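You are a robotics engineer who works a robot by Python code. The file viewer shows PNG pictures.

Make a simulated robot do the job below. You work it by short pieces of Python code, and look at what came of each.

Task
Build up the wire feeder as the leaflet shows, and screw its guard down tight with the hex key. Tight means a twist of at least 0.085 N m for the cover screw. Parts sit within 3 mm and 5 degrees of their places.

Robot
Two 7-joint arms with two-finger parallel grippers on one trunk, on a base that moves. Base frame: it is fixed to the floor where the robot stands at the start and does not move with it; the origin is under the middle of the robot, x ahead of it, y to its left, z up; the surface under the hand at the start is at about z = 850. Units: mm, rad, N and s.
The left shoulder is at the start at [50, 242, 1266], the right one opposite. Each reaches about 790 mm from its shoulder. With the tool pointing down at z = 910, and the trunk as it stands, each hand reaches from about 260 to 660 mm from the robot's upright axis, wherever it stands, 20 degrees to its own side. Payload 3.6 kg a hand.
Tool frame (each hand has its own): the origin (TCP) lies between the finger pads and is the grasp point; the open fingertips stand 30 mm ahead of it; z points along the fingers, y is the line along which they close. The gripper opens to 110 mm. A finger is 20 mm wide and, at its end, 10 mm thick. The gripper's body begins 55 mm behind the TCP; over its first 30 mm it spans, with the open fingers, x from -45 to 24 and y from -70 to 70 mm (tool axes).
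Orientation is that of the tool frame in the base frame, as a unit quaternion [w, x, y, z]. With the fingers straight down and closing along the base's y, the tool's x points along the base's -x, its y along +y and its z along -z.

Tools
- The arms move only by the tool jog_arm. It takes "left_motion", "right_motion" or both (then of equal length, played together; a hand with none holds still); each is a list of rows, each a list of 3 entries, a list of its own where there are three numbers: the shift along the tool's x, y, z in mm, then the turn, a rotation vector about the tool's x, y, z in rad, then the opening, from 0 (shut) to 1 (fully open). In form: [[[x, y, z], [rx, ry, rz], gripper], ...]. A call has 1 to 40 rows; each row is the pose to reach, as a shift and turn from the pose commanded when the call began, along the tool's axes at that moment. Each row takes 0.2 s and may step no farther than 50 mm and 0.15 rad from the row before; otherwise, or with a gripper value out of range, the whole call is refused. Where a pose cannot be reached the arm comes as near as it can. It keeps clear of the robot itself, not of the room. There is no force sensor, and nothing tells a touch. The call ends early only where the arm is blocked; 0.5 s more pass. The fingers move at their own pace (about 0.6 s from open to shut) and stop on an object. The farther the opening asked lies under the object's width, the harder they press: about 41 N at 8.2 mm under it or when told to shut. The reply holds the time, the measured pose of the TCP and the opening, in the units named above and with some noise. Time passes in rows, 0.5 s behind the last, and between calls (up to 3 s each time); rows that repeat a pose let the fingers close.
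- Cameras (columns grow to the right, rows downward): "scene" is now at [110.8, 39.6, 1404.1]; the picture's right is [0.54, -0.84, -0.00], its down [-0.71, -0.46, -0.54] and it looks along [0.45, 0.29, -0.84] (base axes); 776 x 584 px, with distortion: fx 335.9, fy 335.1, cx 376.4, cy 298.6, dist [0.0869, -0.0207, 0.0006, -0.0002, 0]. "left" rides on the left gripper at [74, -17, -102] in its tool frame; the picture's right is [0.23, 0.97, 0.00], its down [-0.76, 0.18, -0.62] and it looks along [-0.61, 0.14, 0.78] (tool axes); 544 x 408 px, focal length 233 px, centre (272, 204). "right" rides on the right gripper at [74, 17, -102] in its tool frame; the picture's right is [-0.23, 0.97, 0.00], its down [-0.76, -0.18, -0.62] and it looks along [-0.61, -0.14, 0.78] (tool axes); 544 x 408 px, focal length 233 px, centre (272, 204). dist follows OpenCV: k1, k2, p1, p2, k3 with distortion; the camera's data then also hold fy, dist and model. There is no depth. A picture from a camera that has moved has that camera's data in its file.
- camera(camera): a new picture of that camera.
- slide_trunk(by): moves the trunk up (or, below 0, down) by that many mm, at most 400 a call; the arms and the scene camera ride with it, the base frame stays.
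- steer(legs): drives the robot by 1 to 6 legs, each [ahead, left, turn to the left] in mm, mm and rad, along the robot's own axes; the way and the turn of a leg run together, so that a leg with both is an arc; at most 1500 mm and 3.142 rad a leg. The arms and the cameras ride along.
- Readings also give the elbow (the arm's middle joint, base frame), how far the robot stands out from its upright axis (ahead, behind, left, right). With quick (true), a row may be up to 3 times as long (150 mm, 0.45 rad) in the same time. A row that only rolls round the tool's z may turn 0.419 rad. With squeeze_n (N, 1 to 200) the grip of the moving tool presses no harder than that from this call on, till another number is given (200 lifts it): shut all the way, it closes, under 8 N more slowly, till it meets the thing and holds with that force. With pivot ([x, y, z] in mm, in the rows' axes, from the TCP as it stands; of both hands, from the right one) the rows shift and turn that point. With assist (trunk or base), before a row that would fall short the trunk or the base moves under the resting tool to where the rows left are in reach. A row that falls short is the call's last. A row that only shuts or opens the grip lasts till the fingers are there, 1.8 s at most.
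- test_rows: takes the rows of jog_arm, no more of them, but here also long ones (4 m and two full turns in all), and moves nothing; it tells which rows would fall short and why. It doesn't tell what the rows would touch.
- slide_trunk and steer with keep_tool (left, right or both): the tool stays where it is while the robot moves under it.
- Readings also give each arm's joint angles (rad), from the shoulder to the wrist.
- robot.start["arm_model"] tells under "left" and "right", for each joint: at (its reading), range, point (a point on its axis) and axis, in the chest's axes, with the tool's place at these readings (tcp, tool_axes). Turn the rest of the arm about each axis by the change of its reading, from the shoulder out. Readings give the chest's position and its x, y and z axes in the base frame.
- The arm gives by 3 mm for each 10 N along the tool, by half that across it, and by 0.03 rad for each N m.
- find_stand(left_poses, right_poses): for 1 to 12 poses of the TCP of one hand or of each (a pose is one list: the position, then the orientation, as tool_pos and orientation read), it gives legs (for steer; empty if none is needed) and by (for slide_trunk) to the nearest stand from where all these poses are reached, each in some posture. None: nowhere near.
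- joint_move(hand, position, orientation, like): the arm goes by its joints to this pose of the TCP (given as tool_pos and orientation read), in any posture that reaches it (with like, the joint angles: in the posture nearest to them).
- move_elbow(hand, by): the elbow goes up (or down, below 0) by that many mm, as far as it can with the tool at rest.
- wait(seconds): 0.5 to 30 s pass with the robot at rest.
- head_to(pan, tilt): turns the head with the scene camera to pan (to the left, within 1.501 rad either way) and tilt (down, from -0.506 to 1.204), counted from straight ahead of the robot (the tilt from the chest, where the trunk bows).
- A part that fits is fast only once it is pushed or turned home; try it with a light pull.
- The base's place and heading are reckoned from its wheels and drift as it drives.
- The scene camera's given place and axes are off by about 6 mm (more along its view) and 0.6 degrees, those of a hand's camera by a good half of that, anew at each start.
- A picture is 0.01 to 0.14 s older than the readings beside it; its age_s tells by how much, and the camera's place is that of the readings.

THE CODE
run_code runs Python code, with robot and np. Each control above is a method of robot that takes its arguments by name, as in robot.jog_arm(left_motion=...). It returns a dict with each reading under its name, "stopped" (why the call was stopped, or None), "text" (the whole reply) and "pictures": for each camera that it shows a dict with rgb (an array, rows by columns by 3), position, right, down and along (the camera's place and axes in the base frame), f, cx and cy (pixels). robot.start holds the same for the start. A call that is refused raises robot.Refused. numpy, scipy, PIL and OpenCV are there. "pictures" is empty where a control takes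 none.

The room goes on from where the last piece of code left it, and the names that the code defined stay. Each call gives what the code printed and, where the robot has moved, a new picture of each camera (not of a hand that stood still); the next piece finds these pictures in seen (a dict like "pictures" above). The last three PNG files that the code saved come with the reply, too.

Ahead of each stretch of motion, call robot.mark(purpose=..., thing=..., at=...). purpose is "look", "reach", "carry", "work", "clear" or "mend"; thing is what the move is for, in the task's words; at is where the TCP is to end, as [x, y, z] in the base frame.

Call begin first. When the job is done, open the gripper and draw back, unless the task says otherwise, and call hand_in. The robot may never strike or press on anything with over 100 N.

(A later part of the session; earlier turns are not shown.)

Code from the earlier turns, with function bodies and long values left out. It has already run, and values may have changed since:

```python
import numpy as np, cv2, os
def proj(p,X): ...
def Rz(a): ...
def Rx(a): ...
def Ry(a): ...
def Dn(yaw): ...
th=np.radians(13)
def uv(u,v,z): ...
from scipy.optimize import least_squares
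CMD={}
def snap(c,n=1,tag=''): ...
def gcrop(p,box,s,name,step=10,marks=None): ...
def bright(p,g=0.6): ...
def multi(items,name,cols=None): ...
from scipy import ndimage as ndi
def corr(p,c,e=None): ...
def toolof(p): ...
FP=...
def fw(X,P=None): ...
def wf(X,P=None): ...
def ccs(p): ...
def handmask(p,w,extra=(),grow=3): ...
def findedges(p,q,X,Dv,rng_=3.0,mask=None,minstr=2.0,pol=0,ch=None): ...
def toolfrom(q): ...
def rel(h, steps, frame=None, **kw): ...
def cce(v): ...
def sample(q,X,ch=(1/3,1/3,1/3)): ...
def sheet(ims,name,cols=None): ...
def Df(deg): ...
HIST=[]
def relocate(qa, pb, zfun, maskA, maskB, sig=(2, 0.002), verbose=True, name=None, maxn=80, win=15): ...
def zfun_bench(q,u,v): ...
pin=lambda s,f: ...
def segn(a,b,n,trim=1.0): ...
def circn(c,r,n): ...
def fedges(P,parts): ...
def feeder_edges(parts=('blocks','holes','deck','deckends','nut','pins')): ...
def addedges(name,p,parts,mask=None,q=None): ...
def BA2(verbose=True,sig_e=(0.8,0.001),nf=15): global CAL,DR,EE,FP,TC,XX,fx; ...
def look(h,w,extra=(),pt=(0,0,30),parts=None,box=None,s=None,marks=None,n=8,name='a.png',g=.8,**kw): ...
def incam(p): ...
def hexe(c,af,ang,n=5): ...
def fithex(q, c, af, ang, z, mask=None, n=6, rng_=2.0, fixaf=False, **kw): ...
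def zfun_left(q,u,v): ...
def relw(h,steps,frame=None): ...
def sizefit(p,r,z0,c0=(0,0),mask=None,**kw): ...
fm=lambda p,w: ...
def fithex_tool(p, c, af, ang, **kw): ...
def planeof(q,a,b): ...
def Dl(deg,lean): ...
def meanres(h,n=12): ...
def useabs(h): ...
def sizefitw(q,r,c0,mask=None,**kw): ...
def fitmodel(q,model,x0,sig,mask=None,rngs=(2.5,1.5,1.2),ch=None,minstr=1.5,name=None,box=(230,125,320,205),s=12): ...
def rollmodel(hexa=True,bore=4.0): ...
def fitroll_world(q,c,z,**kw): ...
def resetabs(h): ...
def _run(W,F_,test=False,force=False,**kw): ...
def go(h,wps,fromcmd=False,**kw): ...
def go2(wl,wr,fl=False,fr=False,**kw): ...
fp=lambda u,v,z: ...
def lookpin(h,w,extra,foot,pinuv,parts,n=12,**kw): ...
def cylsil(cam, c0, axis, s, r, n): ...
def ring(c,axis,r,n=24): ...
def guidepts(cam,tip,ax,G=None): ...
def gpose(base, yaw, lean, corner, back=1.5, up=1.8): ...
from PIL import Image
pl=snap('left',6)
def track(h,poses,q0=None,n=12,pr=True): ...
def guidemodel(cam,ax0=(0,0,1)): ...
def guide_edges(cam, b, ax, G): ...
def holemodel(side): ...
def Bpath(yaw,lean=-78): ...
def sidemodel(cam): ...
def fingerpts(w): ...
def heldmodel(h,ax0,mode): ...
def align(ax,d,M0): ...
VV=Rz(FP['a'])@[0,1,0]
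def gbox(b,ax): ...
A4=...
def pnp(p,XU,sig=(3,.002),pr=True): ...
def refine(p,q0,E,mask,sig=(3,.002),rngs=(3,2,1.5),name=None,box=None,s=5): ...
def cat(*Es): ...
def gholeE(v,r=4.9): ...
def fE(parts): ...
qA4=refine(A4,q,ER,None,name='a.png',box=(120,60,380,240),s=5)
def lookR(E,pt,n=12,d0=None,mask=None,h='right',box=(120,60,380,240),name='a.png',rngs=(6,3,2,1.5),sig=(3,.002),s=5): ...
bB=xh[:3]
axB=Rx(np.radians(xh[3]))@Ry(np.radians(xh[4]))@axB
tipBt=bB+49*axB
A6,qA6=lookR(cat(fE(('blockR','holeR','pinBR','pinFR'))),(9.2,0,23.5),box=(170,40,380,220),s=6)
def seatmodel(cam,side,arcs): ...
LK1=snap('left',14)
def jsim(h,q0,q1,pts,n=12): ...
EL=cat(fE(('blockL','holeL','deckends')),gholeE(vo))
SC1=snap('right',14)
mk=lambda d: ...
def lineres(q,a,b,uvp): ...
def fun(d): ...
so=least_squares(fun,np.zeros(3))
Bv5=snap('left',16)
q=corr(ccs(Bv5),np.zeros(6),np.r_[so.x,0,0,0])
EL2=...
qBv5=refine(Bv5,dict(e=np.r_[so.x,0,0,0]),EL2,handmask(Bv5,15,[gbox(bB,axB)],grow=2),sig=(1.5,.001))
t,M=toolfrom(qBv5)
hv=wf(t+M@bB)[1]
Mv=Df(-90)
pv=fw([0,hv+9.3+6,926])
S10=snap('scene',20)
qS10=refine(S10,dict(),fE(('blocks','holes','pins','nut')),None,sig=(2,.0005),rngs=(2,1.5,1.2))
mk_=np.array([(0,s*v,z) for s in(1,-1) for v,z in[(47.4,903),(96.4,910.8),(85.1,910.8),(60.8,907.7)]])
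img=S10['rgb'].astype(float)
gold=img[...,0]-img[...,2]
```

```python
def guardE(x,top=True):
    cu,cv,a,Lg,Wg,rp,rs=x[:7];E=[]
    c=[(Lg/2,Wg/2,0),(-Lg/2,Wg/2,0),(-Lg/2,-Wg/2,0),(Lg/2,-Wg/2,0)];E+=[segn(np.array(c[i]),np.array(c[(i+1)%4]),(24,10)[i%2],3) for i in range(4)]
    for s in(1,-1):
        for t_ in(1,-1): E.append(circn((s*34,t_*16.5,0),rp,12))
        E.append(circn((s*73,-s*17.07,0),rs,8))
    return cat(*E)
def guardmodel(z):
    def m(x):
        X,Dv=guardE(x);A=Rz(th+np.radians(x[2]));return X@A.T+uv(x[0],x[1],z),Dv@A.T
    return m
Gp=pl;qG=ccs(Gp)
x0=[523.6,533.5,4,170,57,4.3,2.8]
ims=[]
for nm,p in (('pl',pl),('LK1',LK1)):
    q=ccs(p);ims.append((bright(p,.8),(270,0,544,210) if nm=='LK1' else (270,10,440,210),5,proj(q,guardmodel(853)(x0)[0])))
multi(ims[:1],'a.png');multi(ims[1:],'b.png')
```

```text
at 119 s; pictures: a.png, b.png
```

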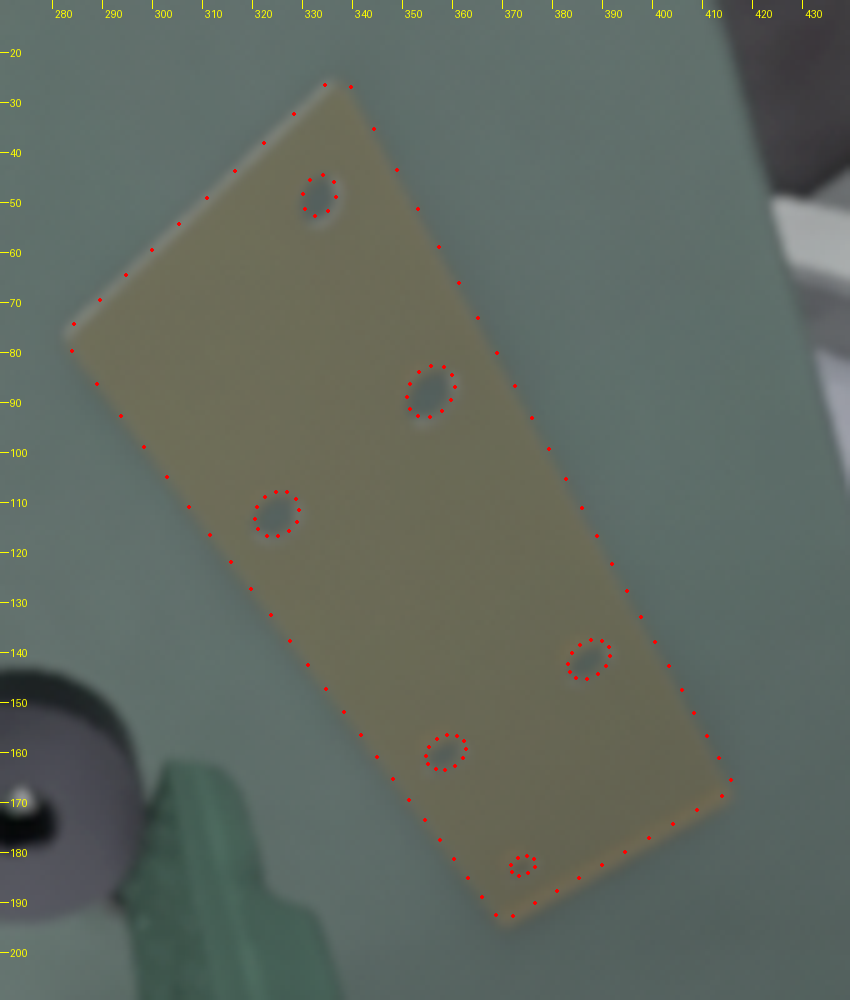

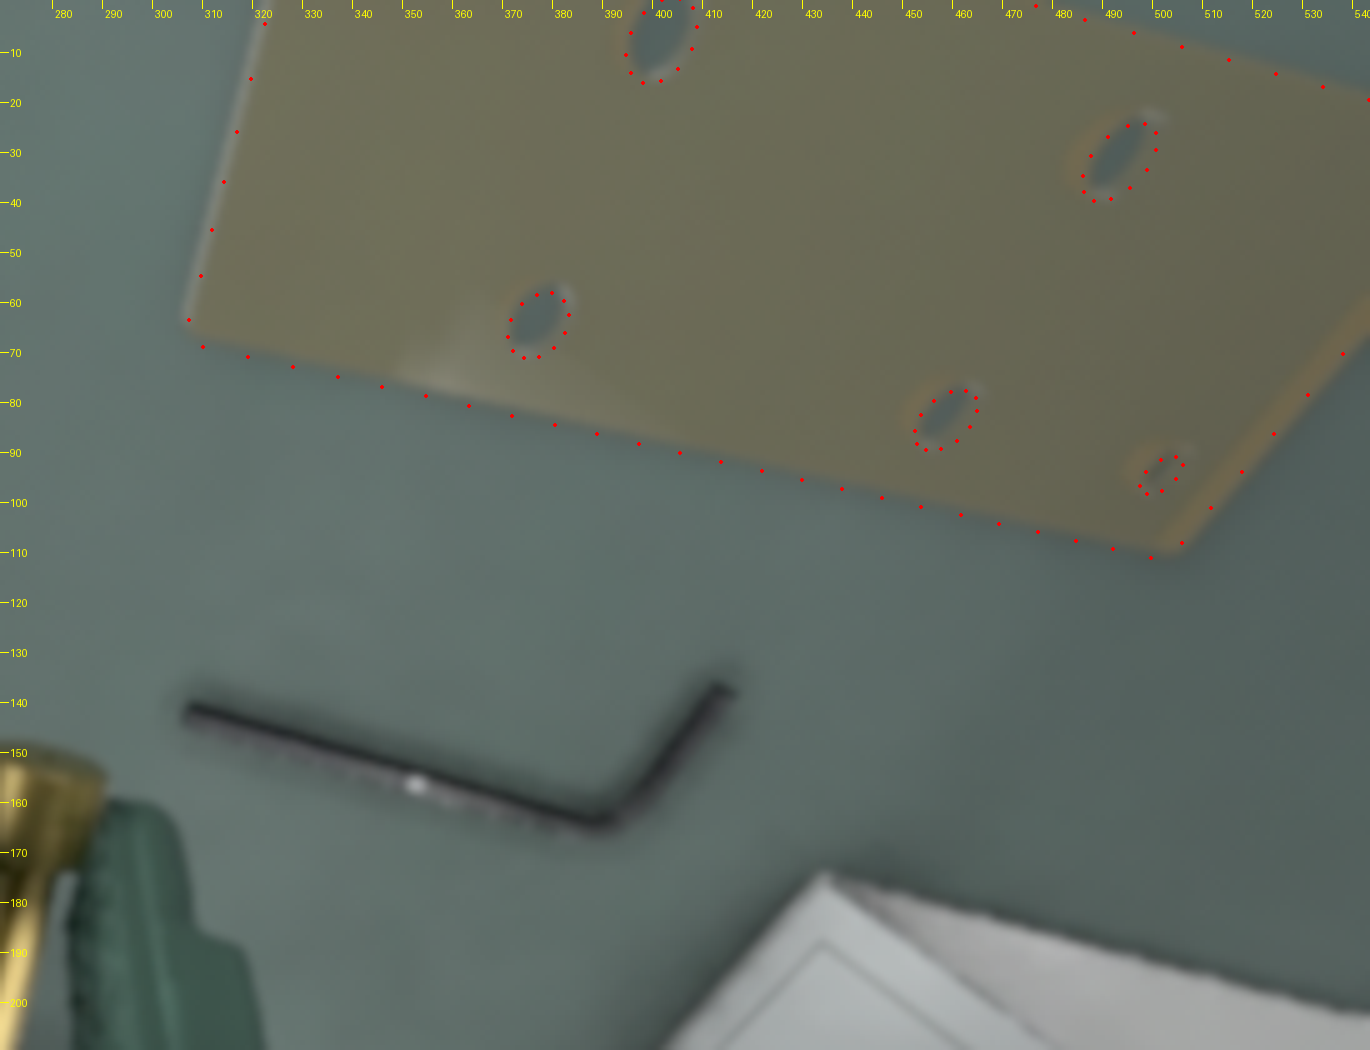

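```python
qSC1=ccs(SC1)
multi([(bright(A4,.8),(295,135,365,210),10),(bright(A6,.8),(305,175,375,250),10),(bright(SC1,.8),(235,72,315,240),5)],'a.png')
```

```text
at 119 s; pictures: none, as the robot has not moved
```

```python
print(os.getcwd(),os.listdir('.')[:20],Image.open('a.png').size)
multi([(bright(A4,.8),(295,135,365,210),10),(bright(A6,.8),(305,175,375,250),10)],'b.png')
```

```text
/workdir/runs/start0 ['now.json', '.link', 'r.png', '.new', 'a.png', '.mark', 'c.png', 's.png', '.shown', 'l.png', 'printed.txt', 'pics', 'b.png'] (2100, 840)
at 119 s; pictures: b.png
```

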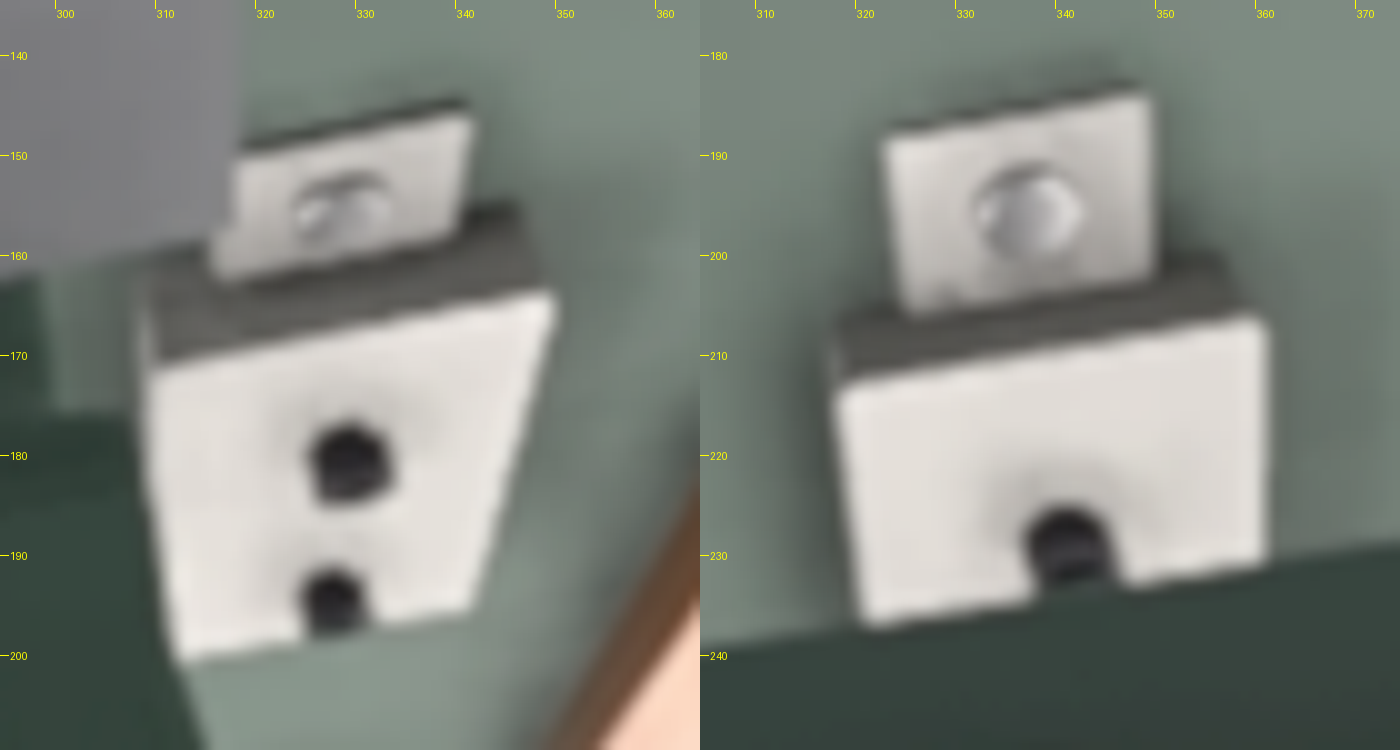

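```python
def headE(cam,c,r,z0,z1,n=9):
    v=cam-np.r_[c[:2],z0];v[2]=0;v/=np.linalg.norm(v);w=np.cross([0,0,1],v);X=[];Dv=[]
    for z,a0 in((z0,0),(z1,180)):
        t=np.radians(np.linspace(a0-85,a0+85,n));X.append(np.r_[c[:2],z]+r*(np.outer(np.cos(t),v)+np.outer(np.sin(t),w)));Dv.append(np.outer(-np.sin(t),v)+np.outer(np.cos(t),w))
    return np.concatenate(X),np.concatenate(Dv)
def holderE(x,cam):
    cu,cv,a,hl,hw,zt,sp,r,hh=x[:9];A=Rz(th+np.radians(a));c0=uv(cu,cv,zt)
    c=[np.array(p) for p in[(hw,hl,0),(-hw,hl,0),(-hw,-hl,0),(hw,-hl,0)]];X,Dv=cat(*[segn(c[i],c[(i+1)%4],(8,14)[i%2],3) for i in range(4)]);E=[(X@A.T+c0,Dv@A.T)]
    for s in(1,-1): E.append(headE(cam,c0+A@[0,s*sp,0],r,zt,zt+hh))
    return cat(*E)
def multifit(views,model,x0,sig,free,rngs=(4,2.5,1.5,1.2),sd=1.5):
    n=len(x0);x=np.r_[x0,np.zeros(3*len(views))];x00=x.copy();sg=np.r_[sig,np.repeat([sd if f else .25 for f in free],3)]
    mk=lambda k,x:corr(views[k][0],np.zeros(6),np.r_[x[n+3*k:n+3*k+3],0,0,0])
    for r_ in rngs:
        F=[]
        for k,(q,mask) in enumerate(views):
            qk=mk(k,x);X,Dv=model(x,qk['position']);f=findedges(q,qk,X,Dv,r_,mask);F.append(([a[0] for a in f],np.array([a[1] for a in f]),np.array([a[2] for a in f]),np.clip(np.array([a[3] for a in f])/6,.3,1)))
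        def fun(x):
            r=np.concatenate([((proj(mk(k,x),model(x,mk(k,x)['position'])[0][I])-U)*N).sum(1)*w/.35 for k,(I,U,N,w) in enumerate(F)])
            return np.r_[np.sign(r)*np.sqrt(np.log1p(r*r)),(x-x00)/sg]
        so=least_squares(fun,x,x_scale=sg);x=so.x
    print('x',x[:n],'\nsd',np.sqrt(np.diag(np.linalg.pinv(so.jac.T@so.jac)))[:n],'\ncam shifts',x[n:].reshape(-1,3).tolist().__repr__() and np.round(x[n:].reshape(-1,3),2).tolist())
    return x[:n],[mk(k,x) for k in range(len(views))],[proj(mk(k,x),model(x,mk(k,x)['position'])[0][F[k][0]]) for k in range(len(views))]
xH,qs,mks=multifit([(qA4,handmask(A4,15,grow=1)),(qA6,handmask(A6,0,grow=1)),(qSC1,handmask(SC1,22,grow=2))],holderE,[435,-7.5,0,46,19.5,861,22,4.3,5],[3,3,2,3,2,3,1,.5,1],[0,0,1])
multi([(bright(A4,.8),(295,150,365,210),8,mks[0]),(bright(A6,.8),(305,190,375,250),8,mks[1]),(bright(SC1,.8),(235,110,315,240),6,mks[2])],'a.png')
```

```text
x [434.29  -7.42  -0.55  46.58  20.38 862.27  22.23   4.34   5.83] 
sd [0.23 0.97 0.12 0.35 0.13 0.59 0.17 0.08 0.22] 
cam shifts [[-0.0, 0.03, -0.05], [0.03, -0.07, -0.01], [-0.68, 1.21, 1.68]]
at 119 s; pictures: a.png
```

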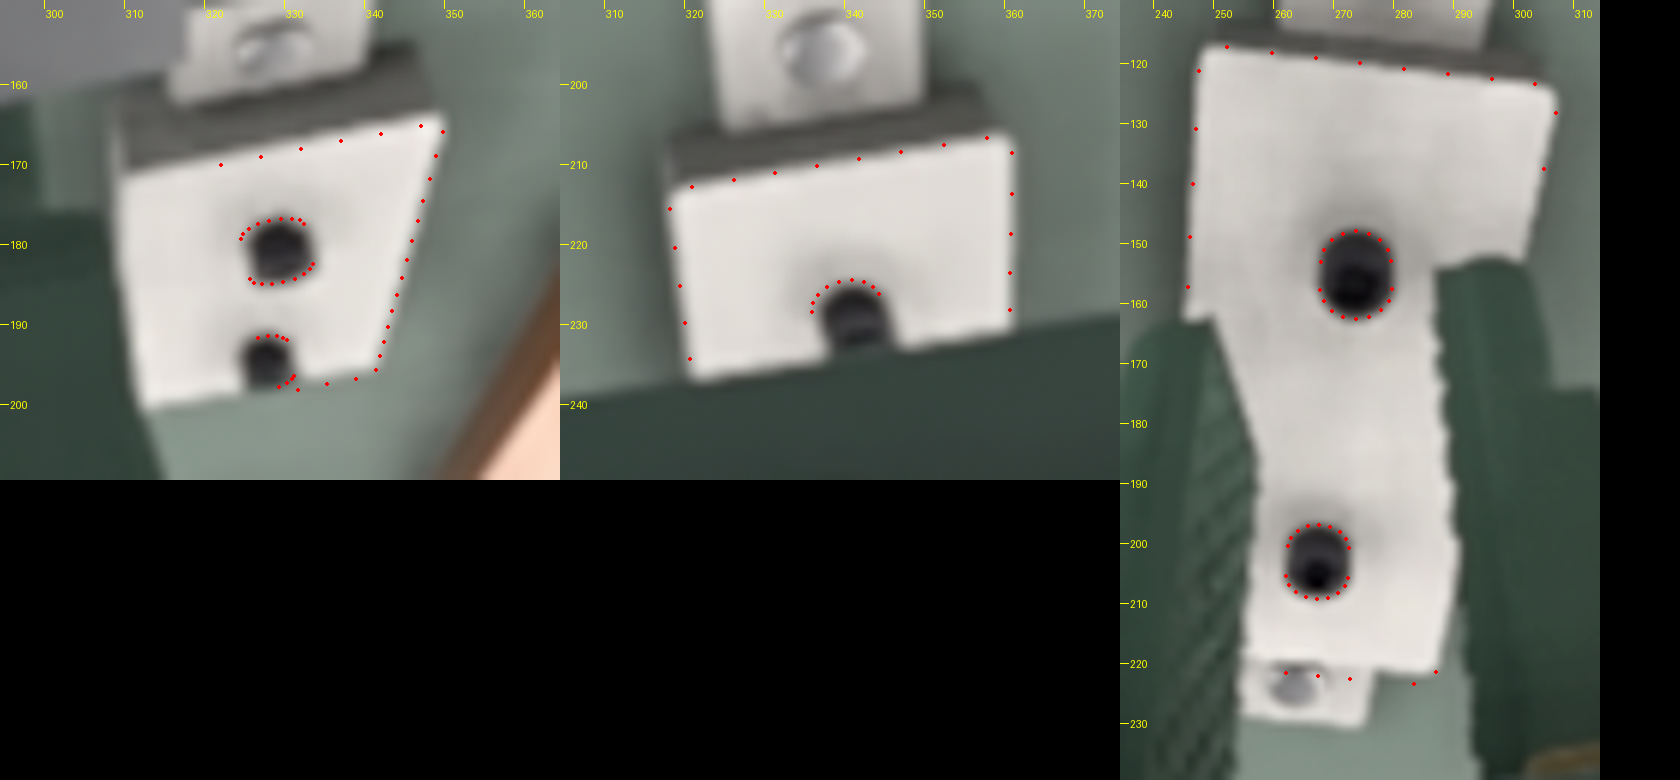

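```python
qSC1=qs[2];HA=Rz(th+np.radians(xH[2]));sc=[uv(xH[0],xH[1],xH[5])+HA@[0,s*xH[6],0] for s in(1,-1)]
CMD['right']=toolfrom(qSC1);Ms=Df(-70)
wr=[dict(p=sc[0]+[0,0,30+9],M=Ms,g=0.17,n=3),dict(p=sc[0]+[0,0,30+2.0],n=3)]
useabs('left');p0=CMD['left'][0]
Mgd=Dn(th+np.radians(4));hovG=uv(523.6,533.5,850+30+16)
wl=[dict(p=p0+VV*16+[0,0,4],M=Df(-86),n=1),dict(p=uv(450,440,938),M=Df(-48),g=0.35,n=5),dict(p=hovG+[0,0,12]+uv(-8,-10,0),M=Df(-2),g=0.66,n=6),dict(p=hovG,M=Mgd,n=2)]
track('left',[(w['p'],w['M']) for w in wl]);go2(wl,wr,True,True,test=True)
robot.mark(purpose='reach',thing='guard',at=[float(a) for a in hovG-[0,0,16]])
go2(wl,wr,True,True)
Gd1=snap('left',16);qGd1=ccs(Gd1)
xg=fitmodel(qGd1,lambda x:guardmodel(x[7])(x),[523.6,533.5,4,170.2,56.3,4.3,2.9,853],[3,3,2,.3,.5,.4,.4,3],mask=handmask(Gd1,72),rngs=(4,2.5,1.5),name='a.png',box=(150,0,420,260),s=4)
SC2=snap('right',16)
xH2,qs2,mks=multifit([(ccs(SC2),handmask(SC2,18.7,grow=2))],holderE,xH,[.01]*9,[1]);qSC2=qs2[0];t,M=toolfrom(qSC2);print('screw foot in tool',M.T@(sc[0]-t))
gcrop(bright(SC2,.7),(235,120,315,240),9,'b.png',marks=mks[0])
```

```text
q [ 1.22  0.87 -1.72  2.4   1.56 -1.77  0.97] e 0.000 elbow [ 463.  643. 1165.] wrist [ 386.  368. 1120.]
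  q [ 1.23  1.17 -1.65  2.33  1.61 -1.62  1.2 ] e 0.000 elbow [ 420.  719. 1201.] wrist [ 450.  440. 1128.]
  q [ 1.18  1.33 -1.62  2.07  1.61 -1.4   1.51] e 0.000 elbow [ 385.  753. 1216.] wrist [ 516.  523. 1098.]
  q [ 1.16  1.33 -1.63  2.02  1.59 -1.35  1.56] e 0.000 elbow [ 385.  753. 1214.] wrist [ 524.  533. 1086.]
[14, 6] every row is in reach
left true [392.62 639.7  897.29] yaw 17.18 | off [2.46 2.09 1.29] deg [-0.16 -0.34  0.18] | read-true [ 0.28 -0.8  -1.19] w 73.0 q [ 1.14  1.34 -1.59  2.01  1.59 -1.35  1.55] t 122.2
     abs residual [-0.48 -1.51  0.7 ]
right true [421.52 112.97 893.54] yaw -57.22 | off [ 1.49  0.8  -0.73] deg [ 0.05 -0.01  0.16] | read-true [-0.02 -0.07 -1.54] w 18.5 q [ 1.62  0.47 -2.12  1.71 -2.02  1.19 -1.31] t 122.2
     abs residual [-0.92  1.68  3.63]
fit [524.49 535.29   3.96 170.33  57.17   3.68   2.82 852.92] sd [0.08 0.06 0.05 0.23 0.15 0.05 0.09 0.31] n 113 med 0.27
x [434.29  -7.42  -0.54  46.58  20.38 862.27  22.23   4.34   5.83] 
sd [0.01 0.01 0.01 0.01 0.01 0.01 0.01 0.01 0.01] 
cam shifts [[-0.79, 1.55, -0.05]]
screw foot in tool [-1.62 -1.89 31.22]
at 122 s; pictures: scene, right, left, a.png, b.png
```

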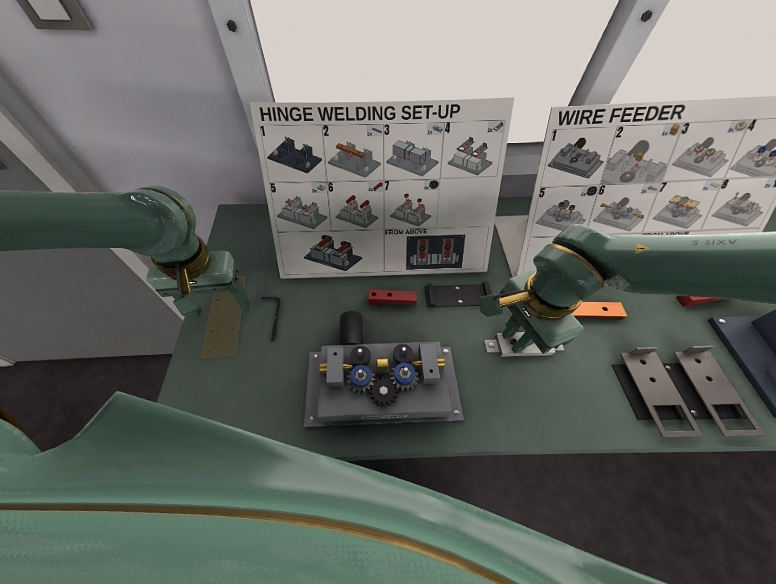

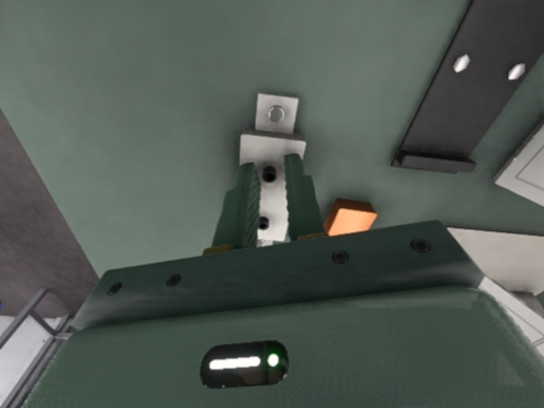

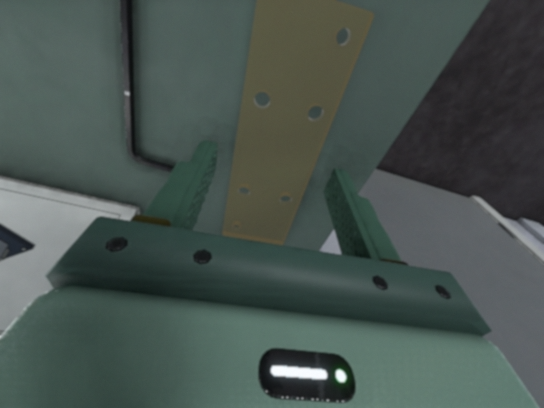

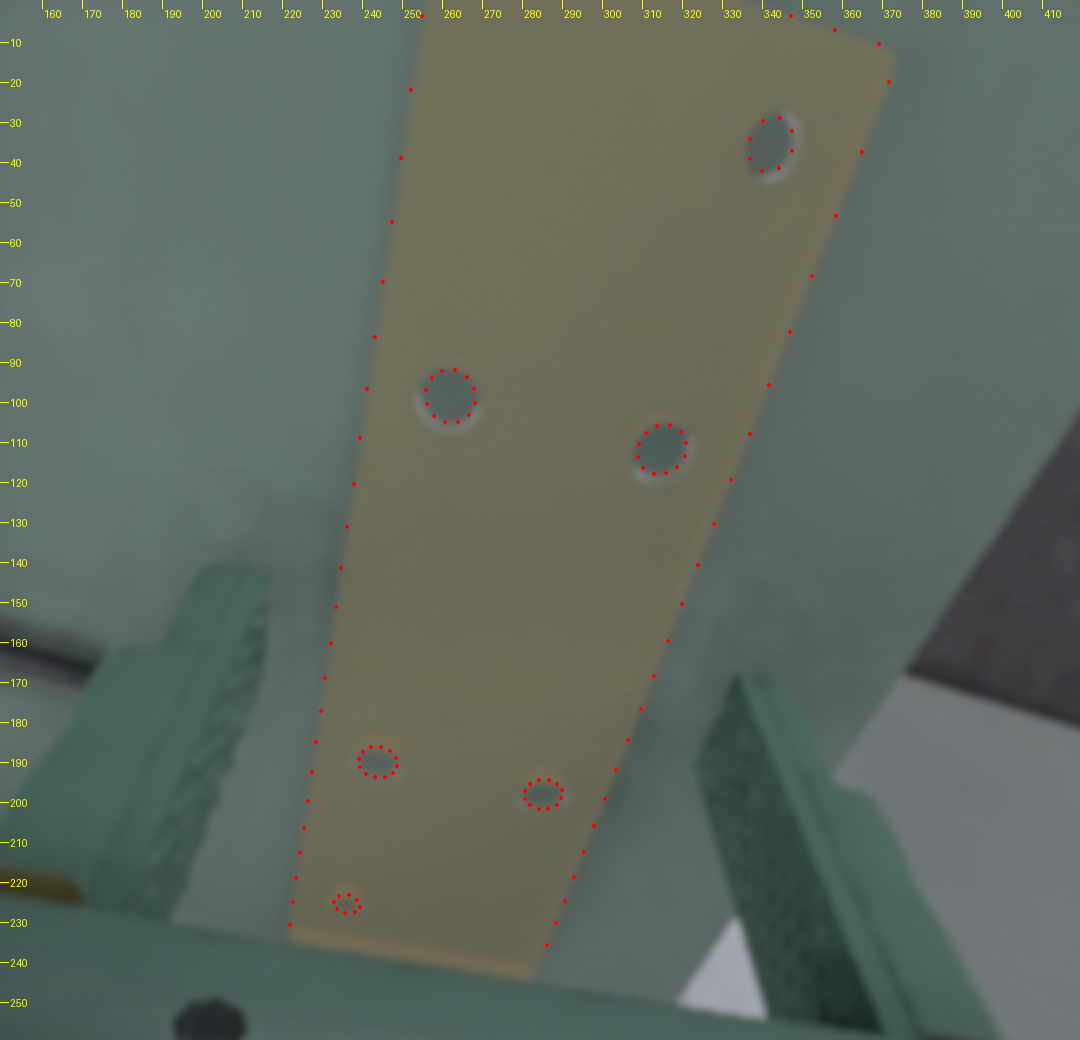

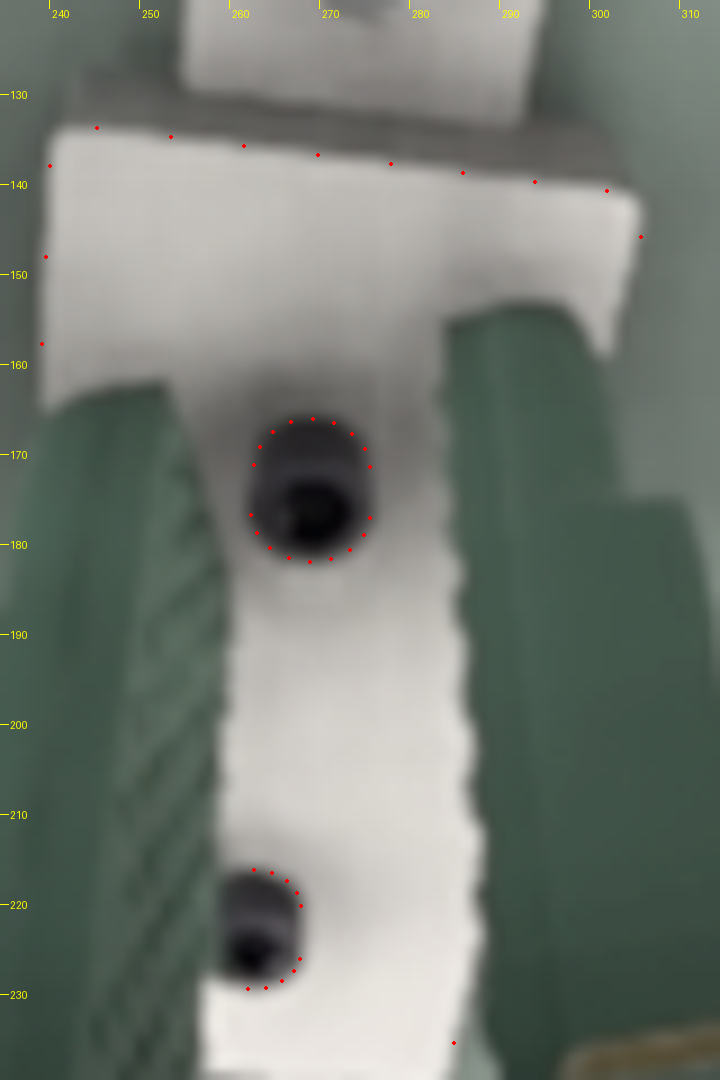

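```python
def gfull(x,cam):
    # x: u,v,yaw,L,W,rp,rs,z bottom,thickness ; outer silhouette + see-through hole rims + far end's lower edge
    cu,cv,a,Lg,Wg,rp,rs,z0,tk=x[:9];A=Rz(th+np.radians(a));c0=uv(cu,cv,z0);cl=A.T@(cam-c0);return gfull_l(x,cl,A,c0)
def gfull_l(x,cl,A,c0,inner=True):
    Lg,Wg,rp,rs,z0,tk=x[3:9];E=[]
    c=[np.array(p) for p in[(Lg/2,Wg/2,0),(-Lg/2,Wg/2,0),(-Lg/2,-Wg/2,0),(Lg/2,-Wg/2,0)]];nr=[(0,1,0),(-1,0,0),(0,-1,0),(1,0,0)]
    for i in range(4):
        facing=(cl-c[i])@np.array(nr[i])>0;z=np.array([0,0,0 if facing else tk]);E.append(segn(c[i]+z,c[(i+1)%4]+z,(24,10)[i%2],3))
    for cx,cy,r in [(34,16.5,rp),(34,-16.5,rp),(-34,16.5,rp),(-34,-16.5,rp),(73,-17.07,rs),(-73,17.07,rs)]:
        v=cl-[cx,cy,0];a0=np.degrees(np.arctan2(v[1],v[0]))
        for z,aa in((tk,a0),(0,a0+180)):
            t=np.radians(np.linspace(aa-50,aa+50,5));E.append((np.c_[cx+r*np.cos(t),cy+r*np.sin(t),z+0*t],np.c_[-np.sin(t),np.cos(t),0*t]))
    X,Dv=cat(*E);return X@A.T+c0,Dv@A.T
xg,_,mks=multifit([(qGd1,handmask(Gd1,72))],gfull,[524.5,535.3,3.96,170.2,56.3,4.2,3,851.5,3],[3,3,2,.3,.5,.5,.5,3,2],[0],rngs=(2,1.5,1.2))
gcrop(bright(Gd1,.8),(200,150,330,255),10,'a.png',marks=mks[0]);gcrop(bright(Gd1,.8),(235,0,385,130),9,'b.png',marks=mks[0])
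xg2,qs_,mks=multifit([(qGd1,handmask(Gd1,72)),(ccs(pl),handmask(pl,31)),(ccs(LK1),handmask(LK1,15))],gfull,xg,[3,3,2,.3,.5,.5,.5,3,2],[0,1,1],rngs=(3,2,1.5,1.2))
```

```text
x [524.6  535.11   3.92 170.21  56.26   4.37   3.35 850.29   4.79] 
sd [0.26 0.25 0.04 0.2  0.13 0.07 0.07 0.36 0.37] 
cam shifts [[-0.0, 0.0, 0.01]]
x [524.55 535.03   3.9  170.51  56.27   4.32   3.3  850.38   4.59] 
sd [0.25 0.25 0.03 0.16 0.08 0.05 0.06 0.31 0.22] 
cam shifts [[-0.05, -0.09, 0.0], [0.42, 2.25, -0.54], [1.42, 0.97, 0.41]]
at 122 s; pictures: a.png, b.png
```

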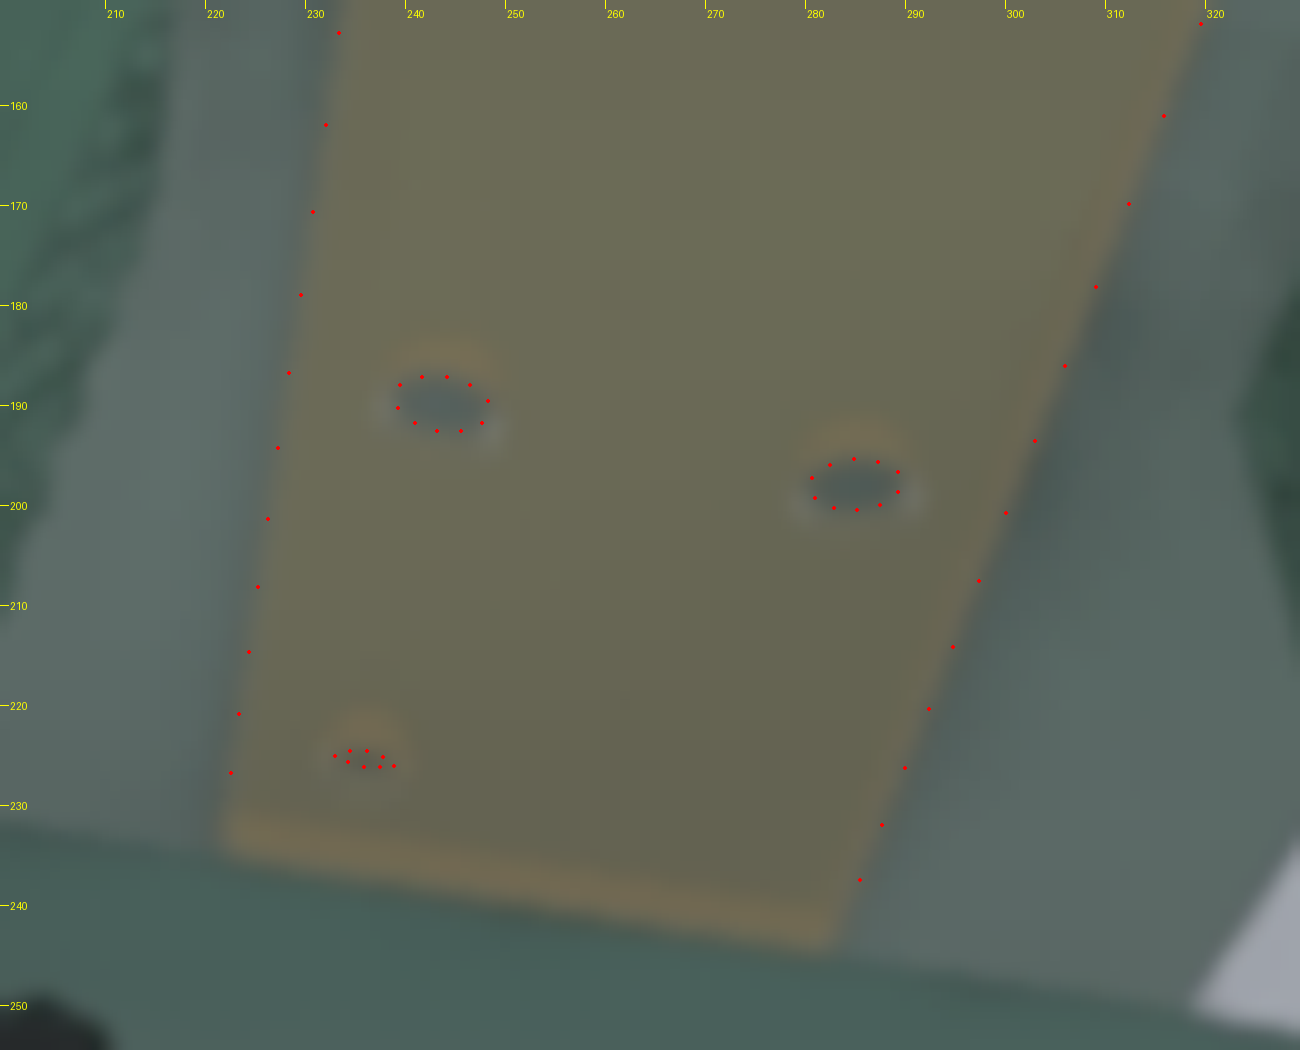

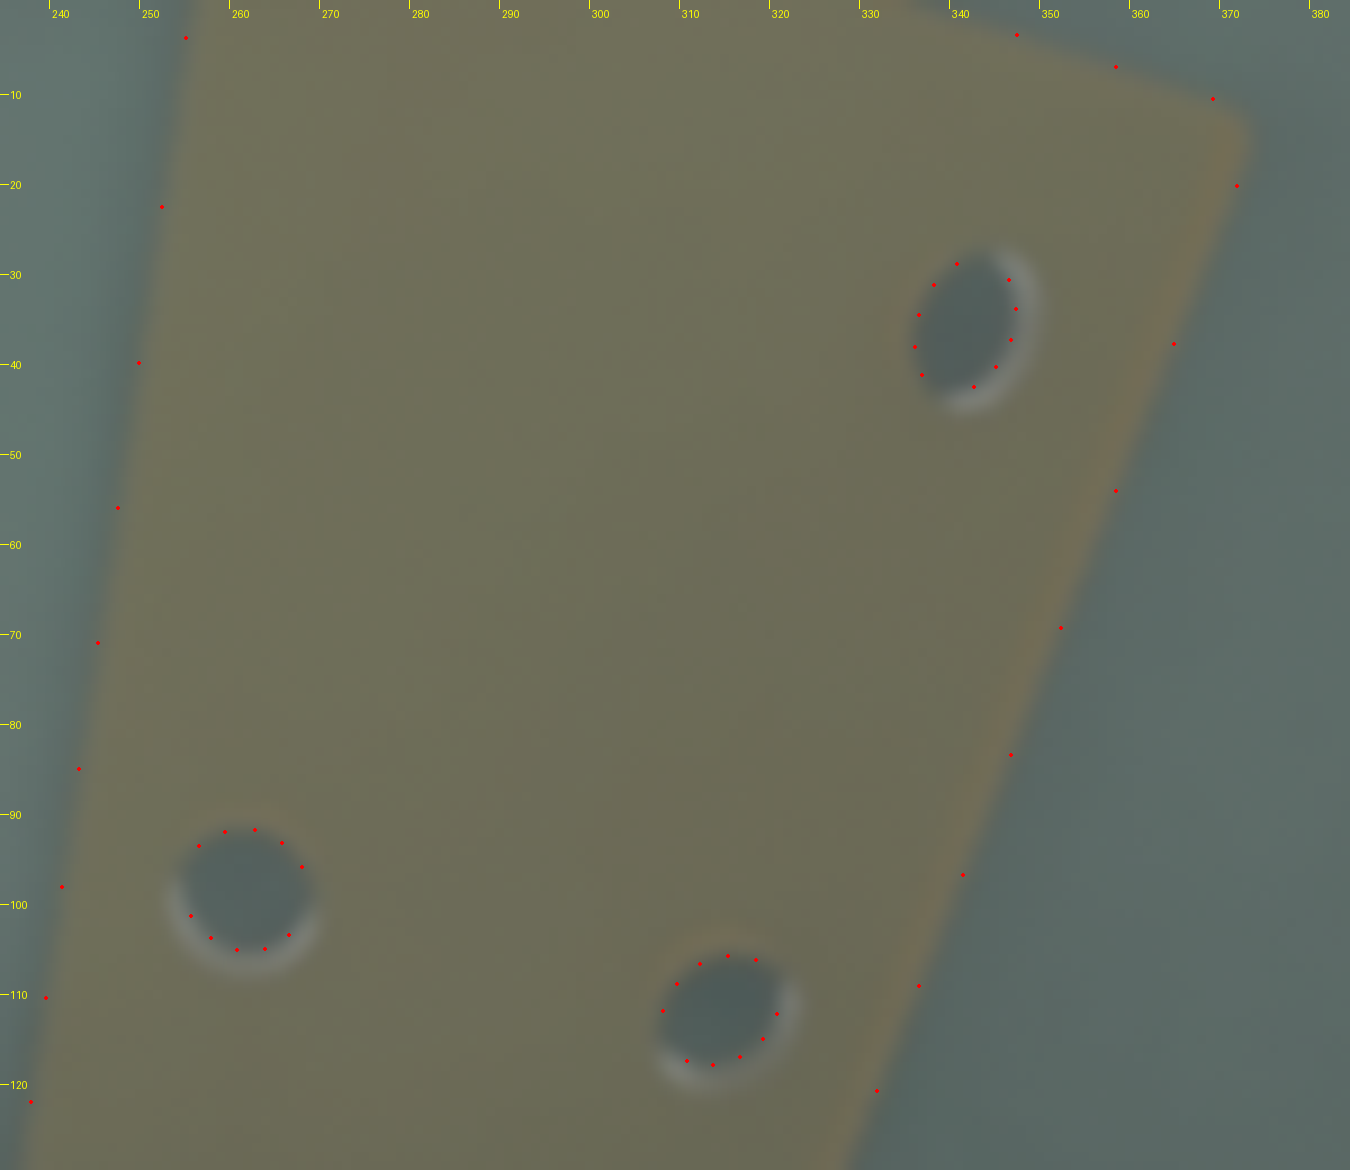

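```python
CMD['left']=toolof(Gd1);Mgd=Dn(th+np.radians(3.9));pG=uv(524.55,535.05,850.3+1.0+30)-Mgd@[0,-.45,0]
wl=[dict(p=pG+[0,0,4],M=Mgd,g=0.62,n=2),dict(p=pG,n=1),dict(n=1),dict(g=0,n=1),dict(n=4)]
t,M=toolfrom(qSC2);CMD['right']=(t,M)
wr=[dict(p=t+M@[-1.6,-1.45,0.2],M=M,n=2),dict(n=2),dict(g=0,n=1),dict(n=4)]
robot.mark(purpose='reach',thing='guard',at=[float(a) for a in pG])
go2(wl,wr,True,True,squeeze_n=25)
Gd2=snap('left',16)
def gheld(x,cam):
    # guard in the tool frame: x,y offset, yaw, ..., z of its underside, thickness, pitch, roll
    A=Rx(np.radians(x[10]))@Ry(np.radians(x[9]))@Rz(np.radians(x[2]))@np.diag([-1,1,-1.]);c0=np.array([x[0],x[1],x[7]]);return gfull_l(x,A.T@(cam-c0),A,c0)
xgh,_,mks=multifit([(incam(Gd2),handmask(Gd2,56))],gheld,[0,-.4,0,170.4,56.3,4.33,3.3,31,4.7,0,0],[2,1,1,.1,.1,.05,.05,1.5,.1,1,1],[0],rngs=(4,2,1.5,1.2))
gcrop(bright(Gd2,.8),(150,0,420,260),4,'a.png',marks=mks[0])
SC3=snap('right',16);gcrop(bright(SC3,.7),(235,130,315,210),12,'b.png')
```

```text
left true [388.09 638.2  880.4 ] yaw 16.58 | off [-2.53 -1.57 -0.9 ] deg [ 0.28 -0.1  -0.32] | read-true [-0.09  0.1   0.  ] w 55.2 q [ 1.1   1.32 -1.61  2.    1.54 -1.32  1.55] t 124.8
     abs residual [-2.98 -3.27 -0.21]
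right true [420.   109.3  893.16] yaw -56.86 | off [-0.38 -3.09 -0.12] deg [-0.35  0.04  0.36] | read-true [ 1.1   2.6  -0.96] w 8.8 q [ 1.62  0.47 -2.12  1.71 -2.03  1.19 -1.31] t 124.8
     abs residual [-2.1   0.14  3.45]
x [ -2.07   0.17   0.04 170.36  56.3    4.37   3.34  31.16   4.69  -0.02   0.07] 
sd [0.25 0.25 0.06 0.09 0.08 0.03 0.04 0.29 0.09 0.14 0.32] 
cam shifts [[0.03, -0.04, -0.0]]
at 125 s; pictures: scene, right, left, a.png, b.png
```

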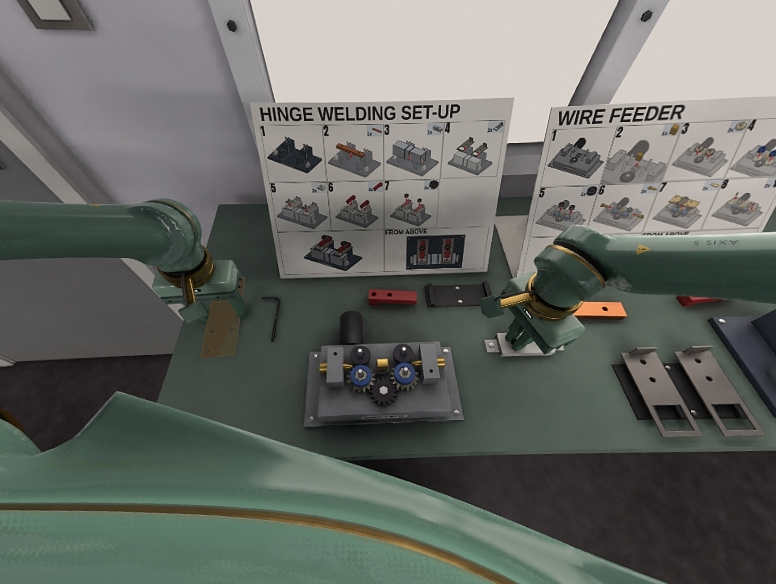

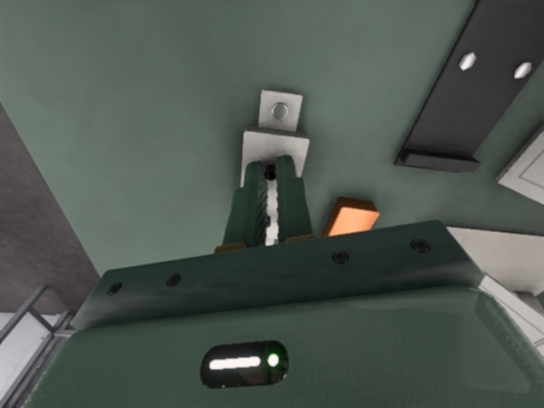

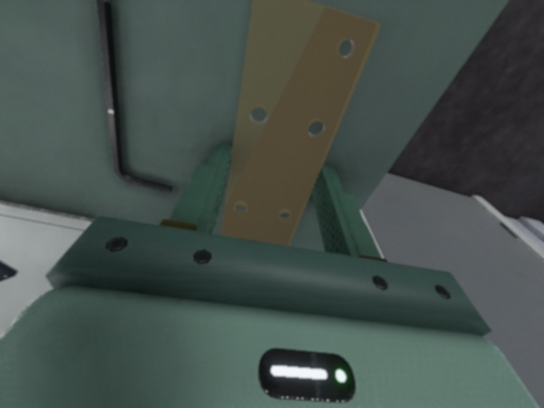

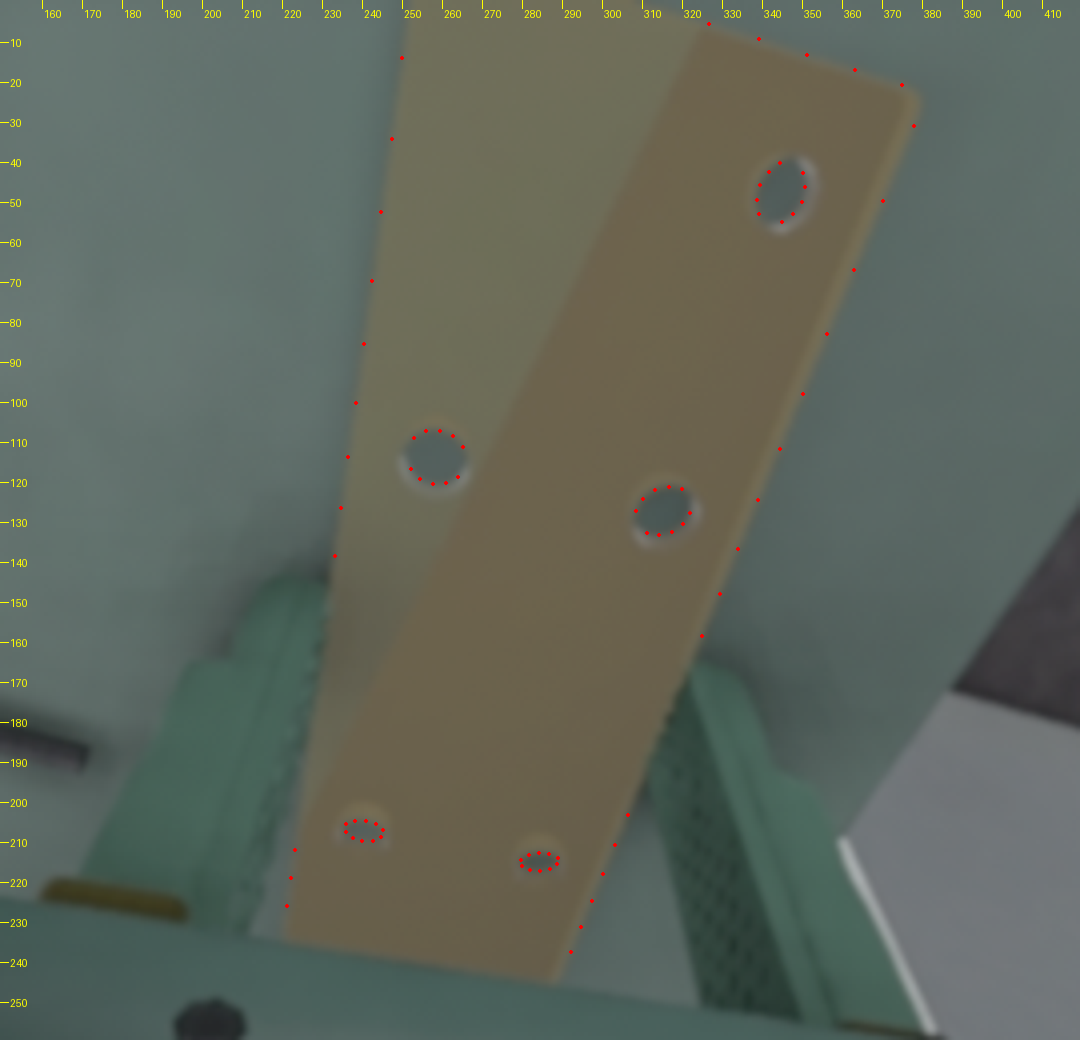

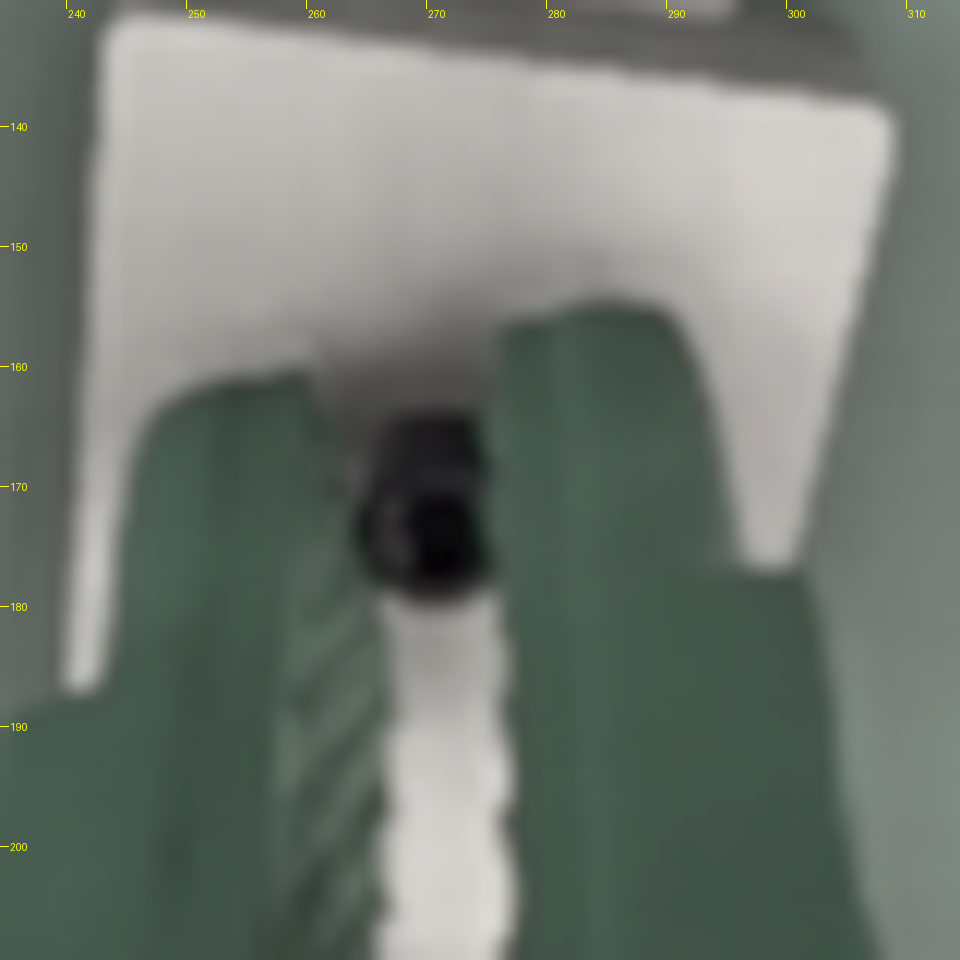

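```python
gct=np.array([xgh[0],xgh[1],xgh[7]]);Mq=Df(-90)
tgt=fw([0,0,FP['zp']+5.5])-Mq@gct
useabs('left');p0=CMD['left'][0]
wl=[dict(p=p0+[0,0,22],n=2),dict(p=uv(480,455,955),M=Df(-32),n=5),dict(p=uv(425,335,978),M=Df(-70),n=5),dict(p=tgt+[0,0,10]+Rz(FP['a'])@[4,12,0],M=Df(-88),n=3),dict(p=tgt,M=Mq,n=2)]
wr=relw('right',[dict(d=(0,0,6),n=2),dict(d=(0,0,18),n=2),dict(d=(0,0,50),n=3)])
track('left',[(w['p'],w.get('M',Mgd)) for w in wl]);go2(wl,wr,True,True,test=True)
robot.mark(purpose='carry',thing='guard',at=[float(a) for a in tgt])
go2(wl,wr,True,True)
Gd3=snap('left',16)
xgh3,_,mks=multifit([(incam(Gd3),handmask(Gd3,56))],gheld,xgh,[.5,.3,.3,.05,.05,.03,.03,.3,.05,.5,.5],[0],rngs=(2,1.5,1.2))
q=ccs(Gd3);pins4=np.array([(a*16.5,b*34,FP['zp']) for a in(1,-1) for b in(1,-1)])
gcrop(bright(Gd3,.8),(150,0,420,260),5,'a.png',marks=np.r_[proj(q,fE(('blocks','holes','pins','nut'))[0])])
SC4=snap('right',16);gcrop(bright(SC4,.7),(235,130,315,210),12,'b.png')
```

```text
q [ 1.14  1.35 -1.59  2.04  1.61 -1.38  1.57] e 0.000 elbow [ 383.  755. 1216.] wrist [ 523.  533. 1094.]
  q [ 1.25  1.22 -1.57  2.27  1.71 -1.64  1.36] e 0.000 elbow [ 414.  729. 1211.] wrist [ 480.  455. 1145.]
  q [ 1.34  0.8  -1.61  2.31  1.82 -1.85  1.23] e 0.000 elbow [ 484.  618. 1190.] wrist [ 425.  335. 1168.]
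  q [ 1.34  0.51 -1.63  2.21  1.84 -1.9   1.13] e 0.000 elbow [ 501.  529. 1173.] wrist [ 390.  262. 1162.]
  q [ 1.32  0.46 -1.64  2.17  1.81 -1.9   1.1 ] e 0.000 elbow [ 499.  517. 1165.] wrist [ 386.  250. 1152.]
[17, 7] every row is in reach
left true [320.44 328.98 960.57] yaw -77.27 | off [ 0.36 -1.64 -1.69] deg [-0.47 -0.37  0.11] | read-true [ 0.26 -0.78 -0.57] w 55.2 q [ 1.33  0.46 -1.66  2.17  1.79 -1.87  1.1 ] t 128.7
     abs residual [ 1.68 -5.65  1.96]
right true [421.53 109.9  940.97] yaw -56.89 | off [ 1.15 -2.49 -2.31] deg [-0.35  0.01  0.33] | read-true [-0.43  1.3  -0.57] w 8.8 q [ 1.74  0.51 -2.1   1.8  -1.98  1.27 -1.34] t 128.7
     abs residual [-0.44  0.52  1.26]
x [ -2.14   0.12   0.22 170.34  56.33   4.35   3.35  31.23   4.71   0.29  -0.01] 
sd [0.23 0.2  0.06 0.05 0.05 0.03 0.03 0.21 0.05 0.14 0.3 ] 
cam shifts [[0.02, 0.03, -0.05]]
at 129 s; pictures: scene, right, left, a.png, b.png
```

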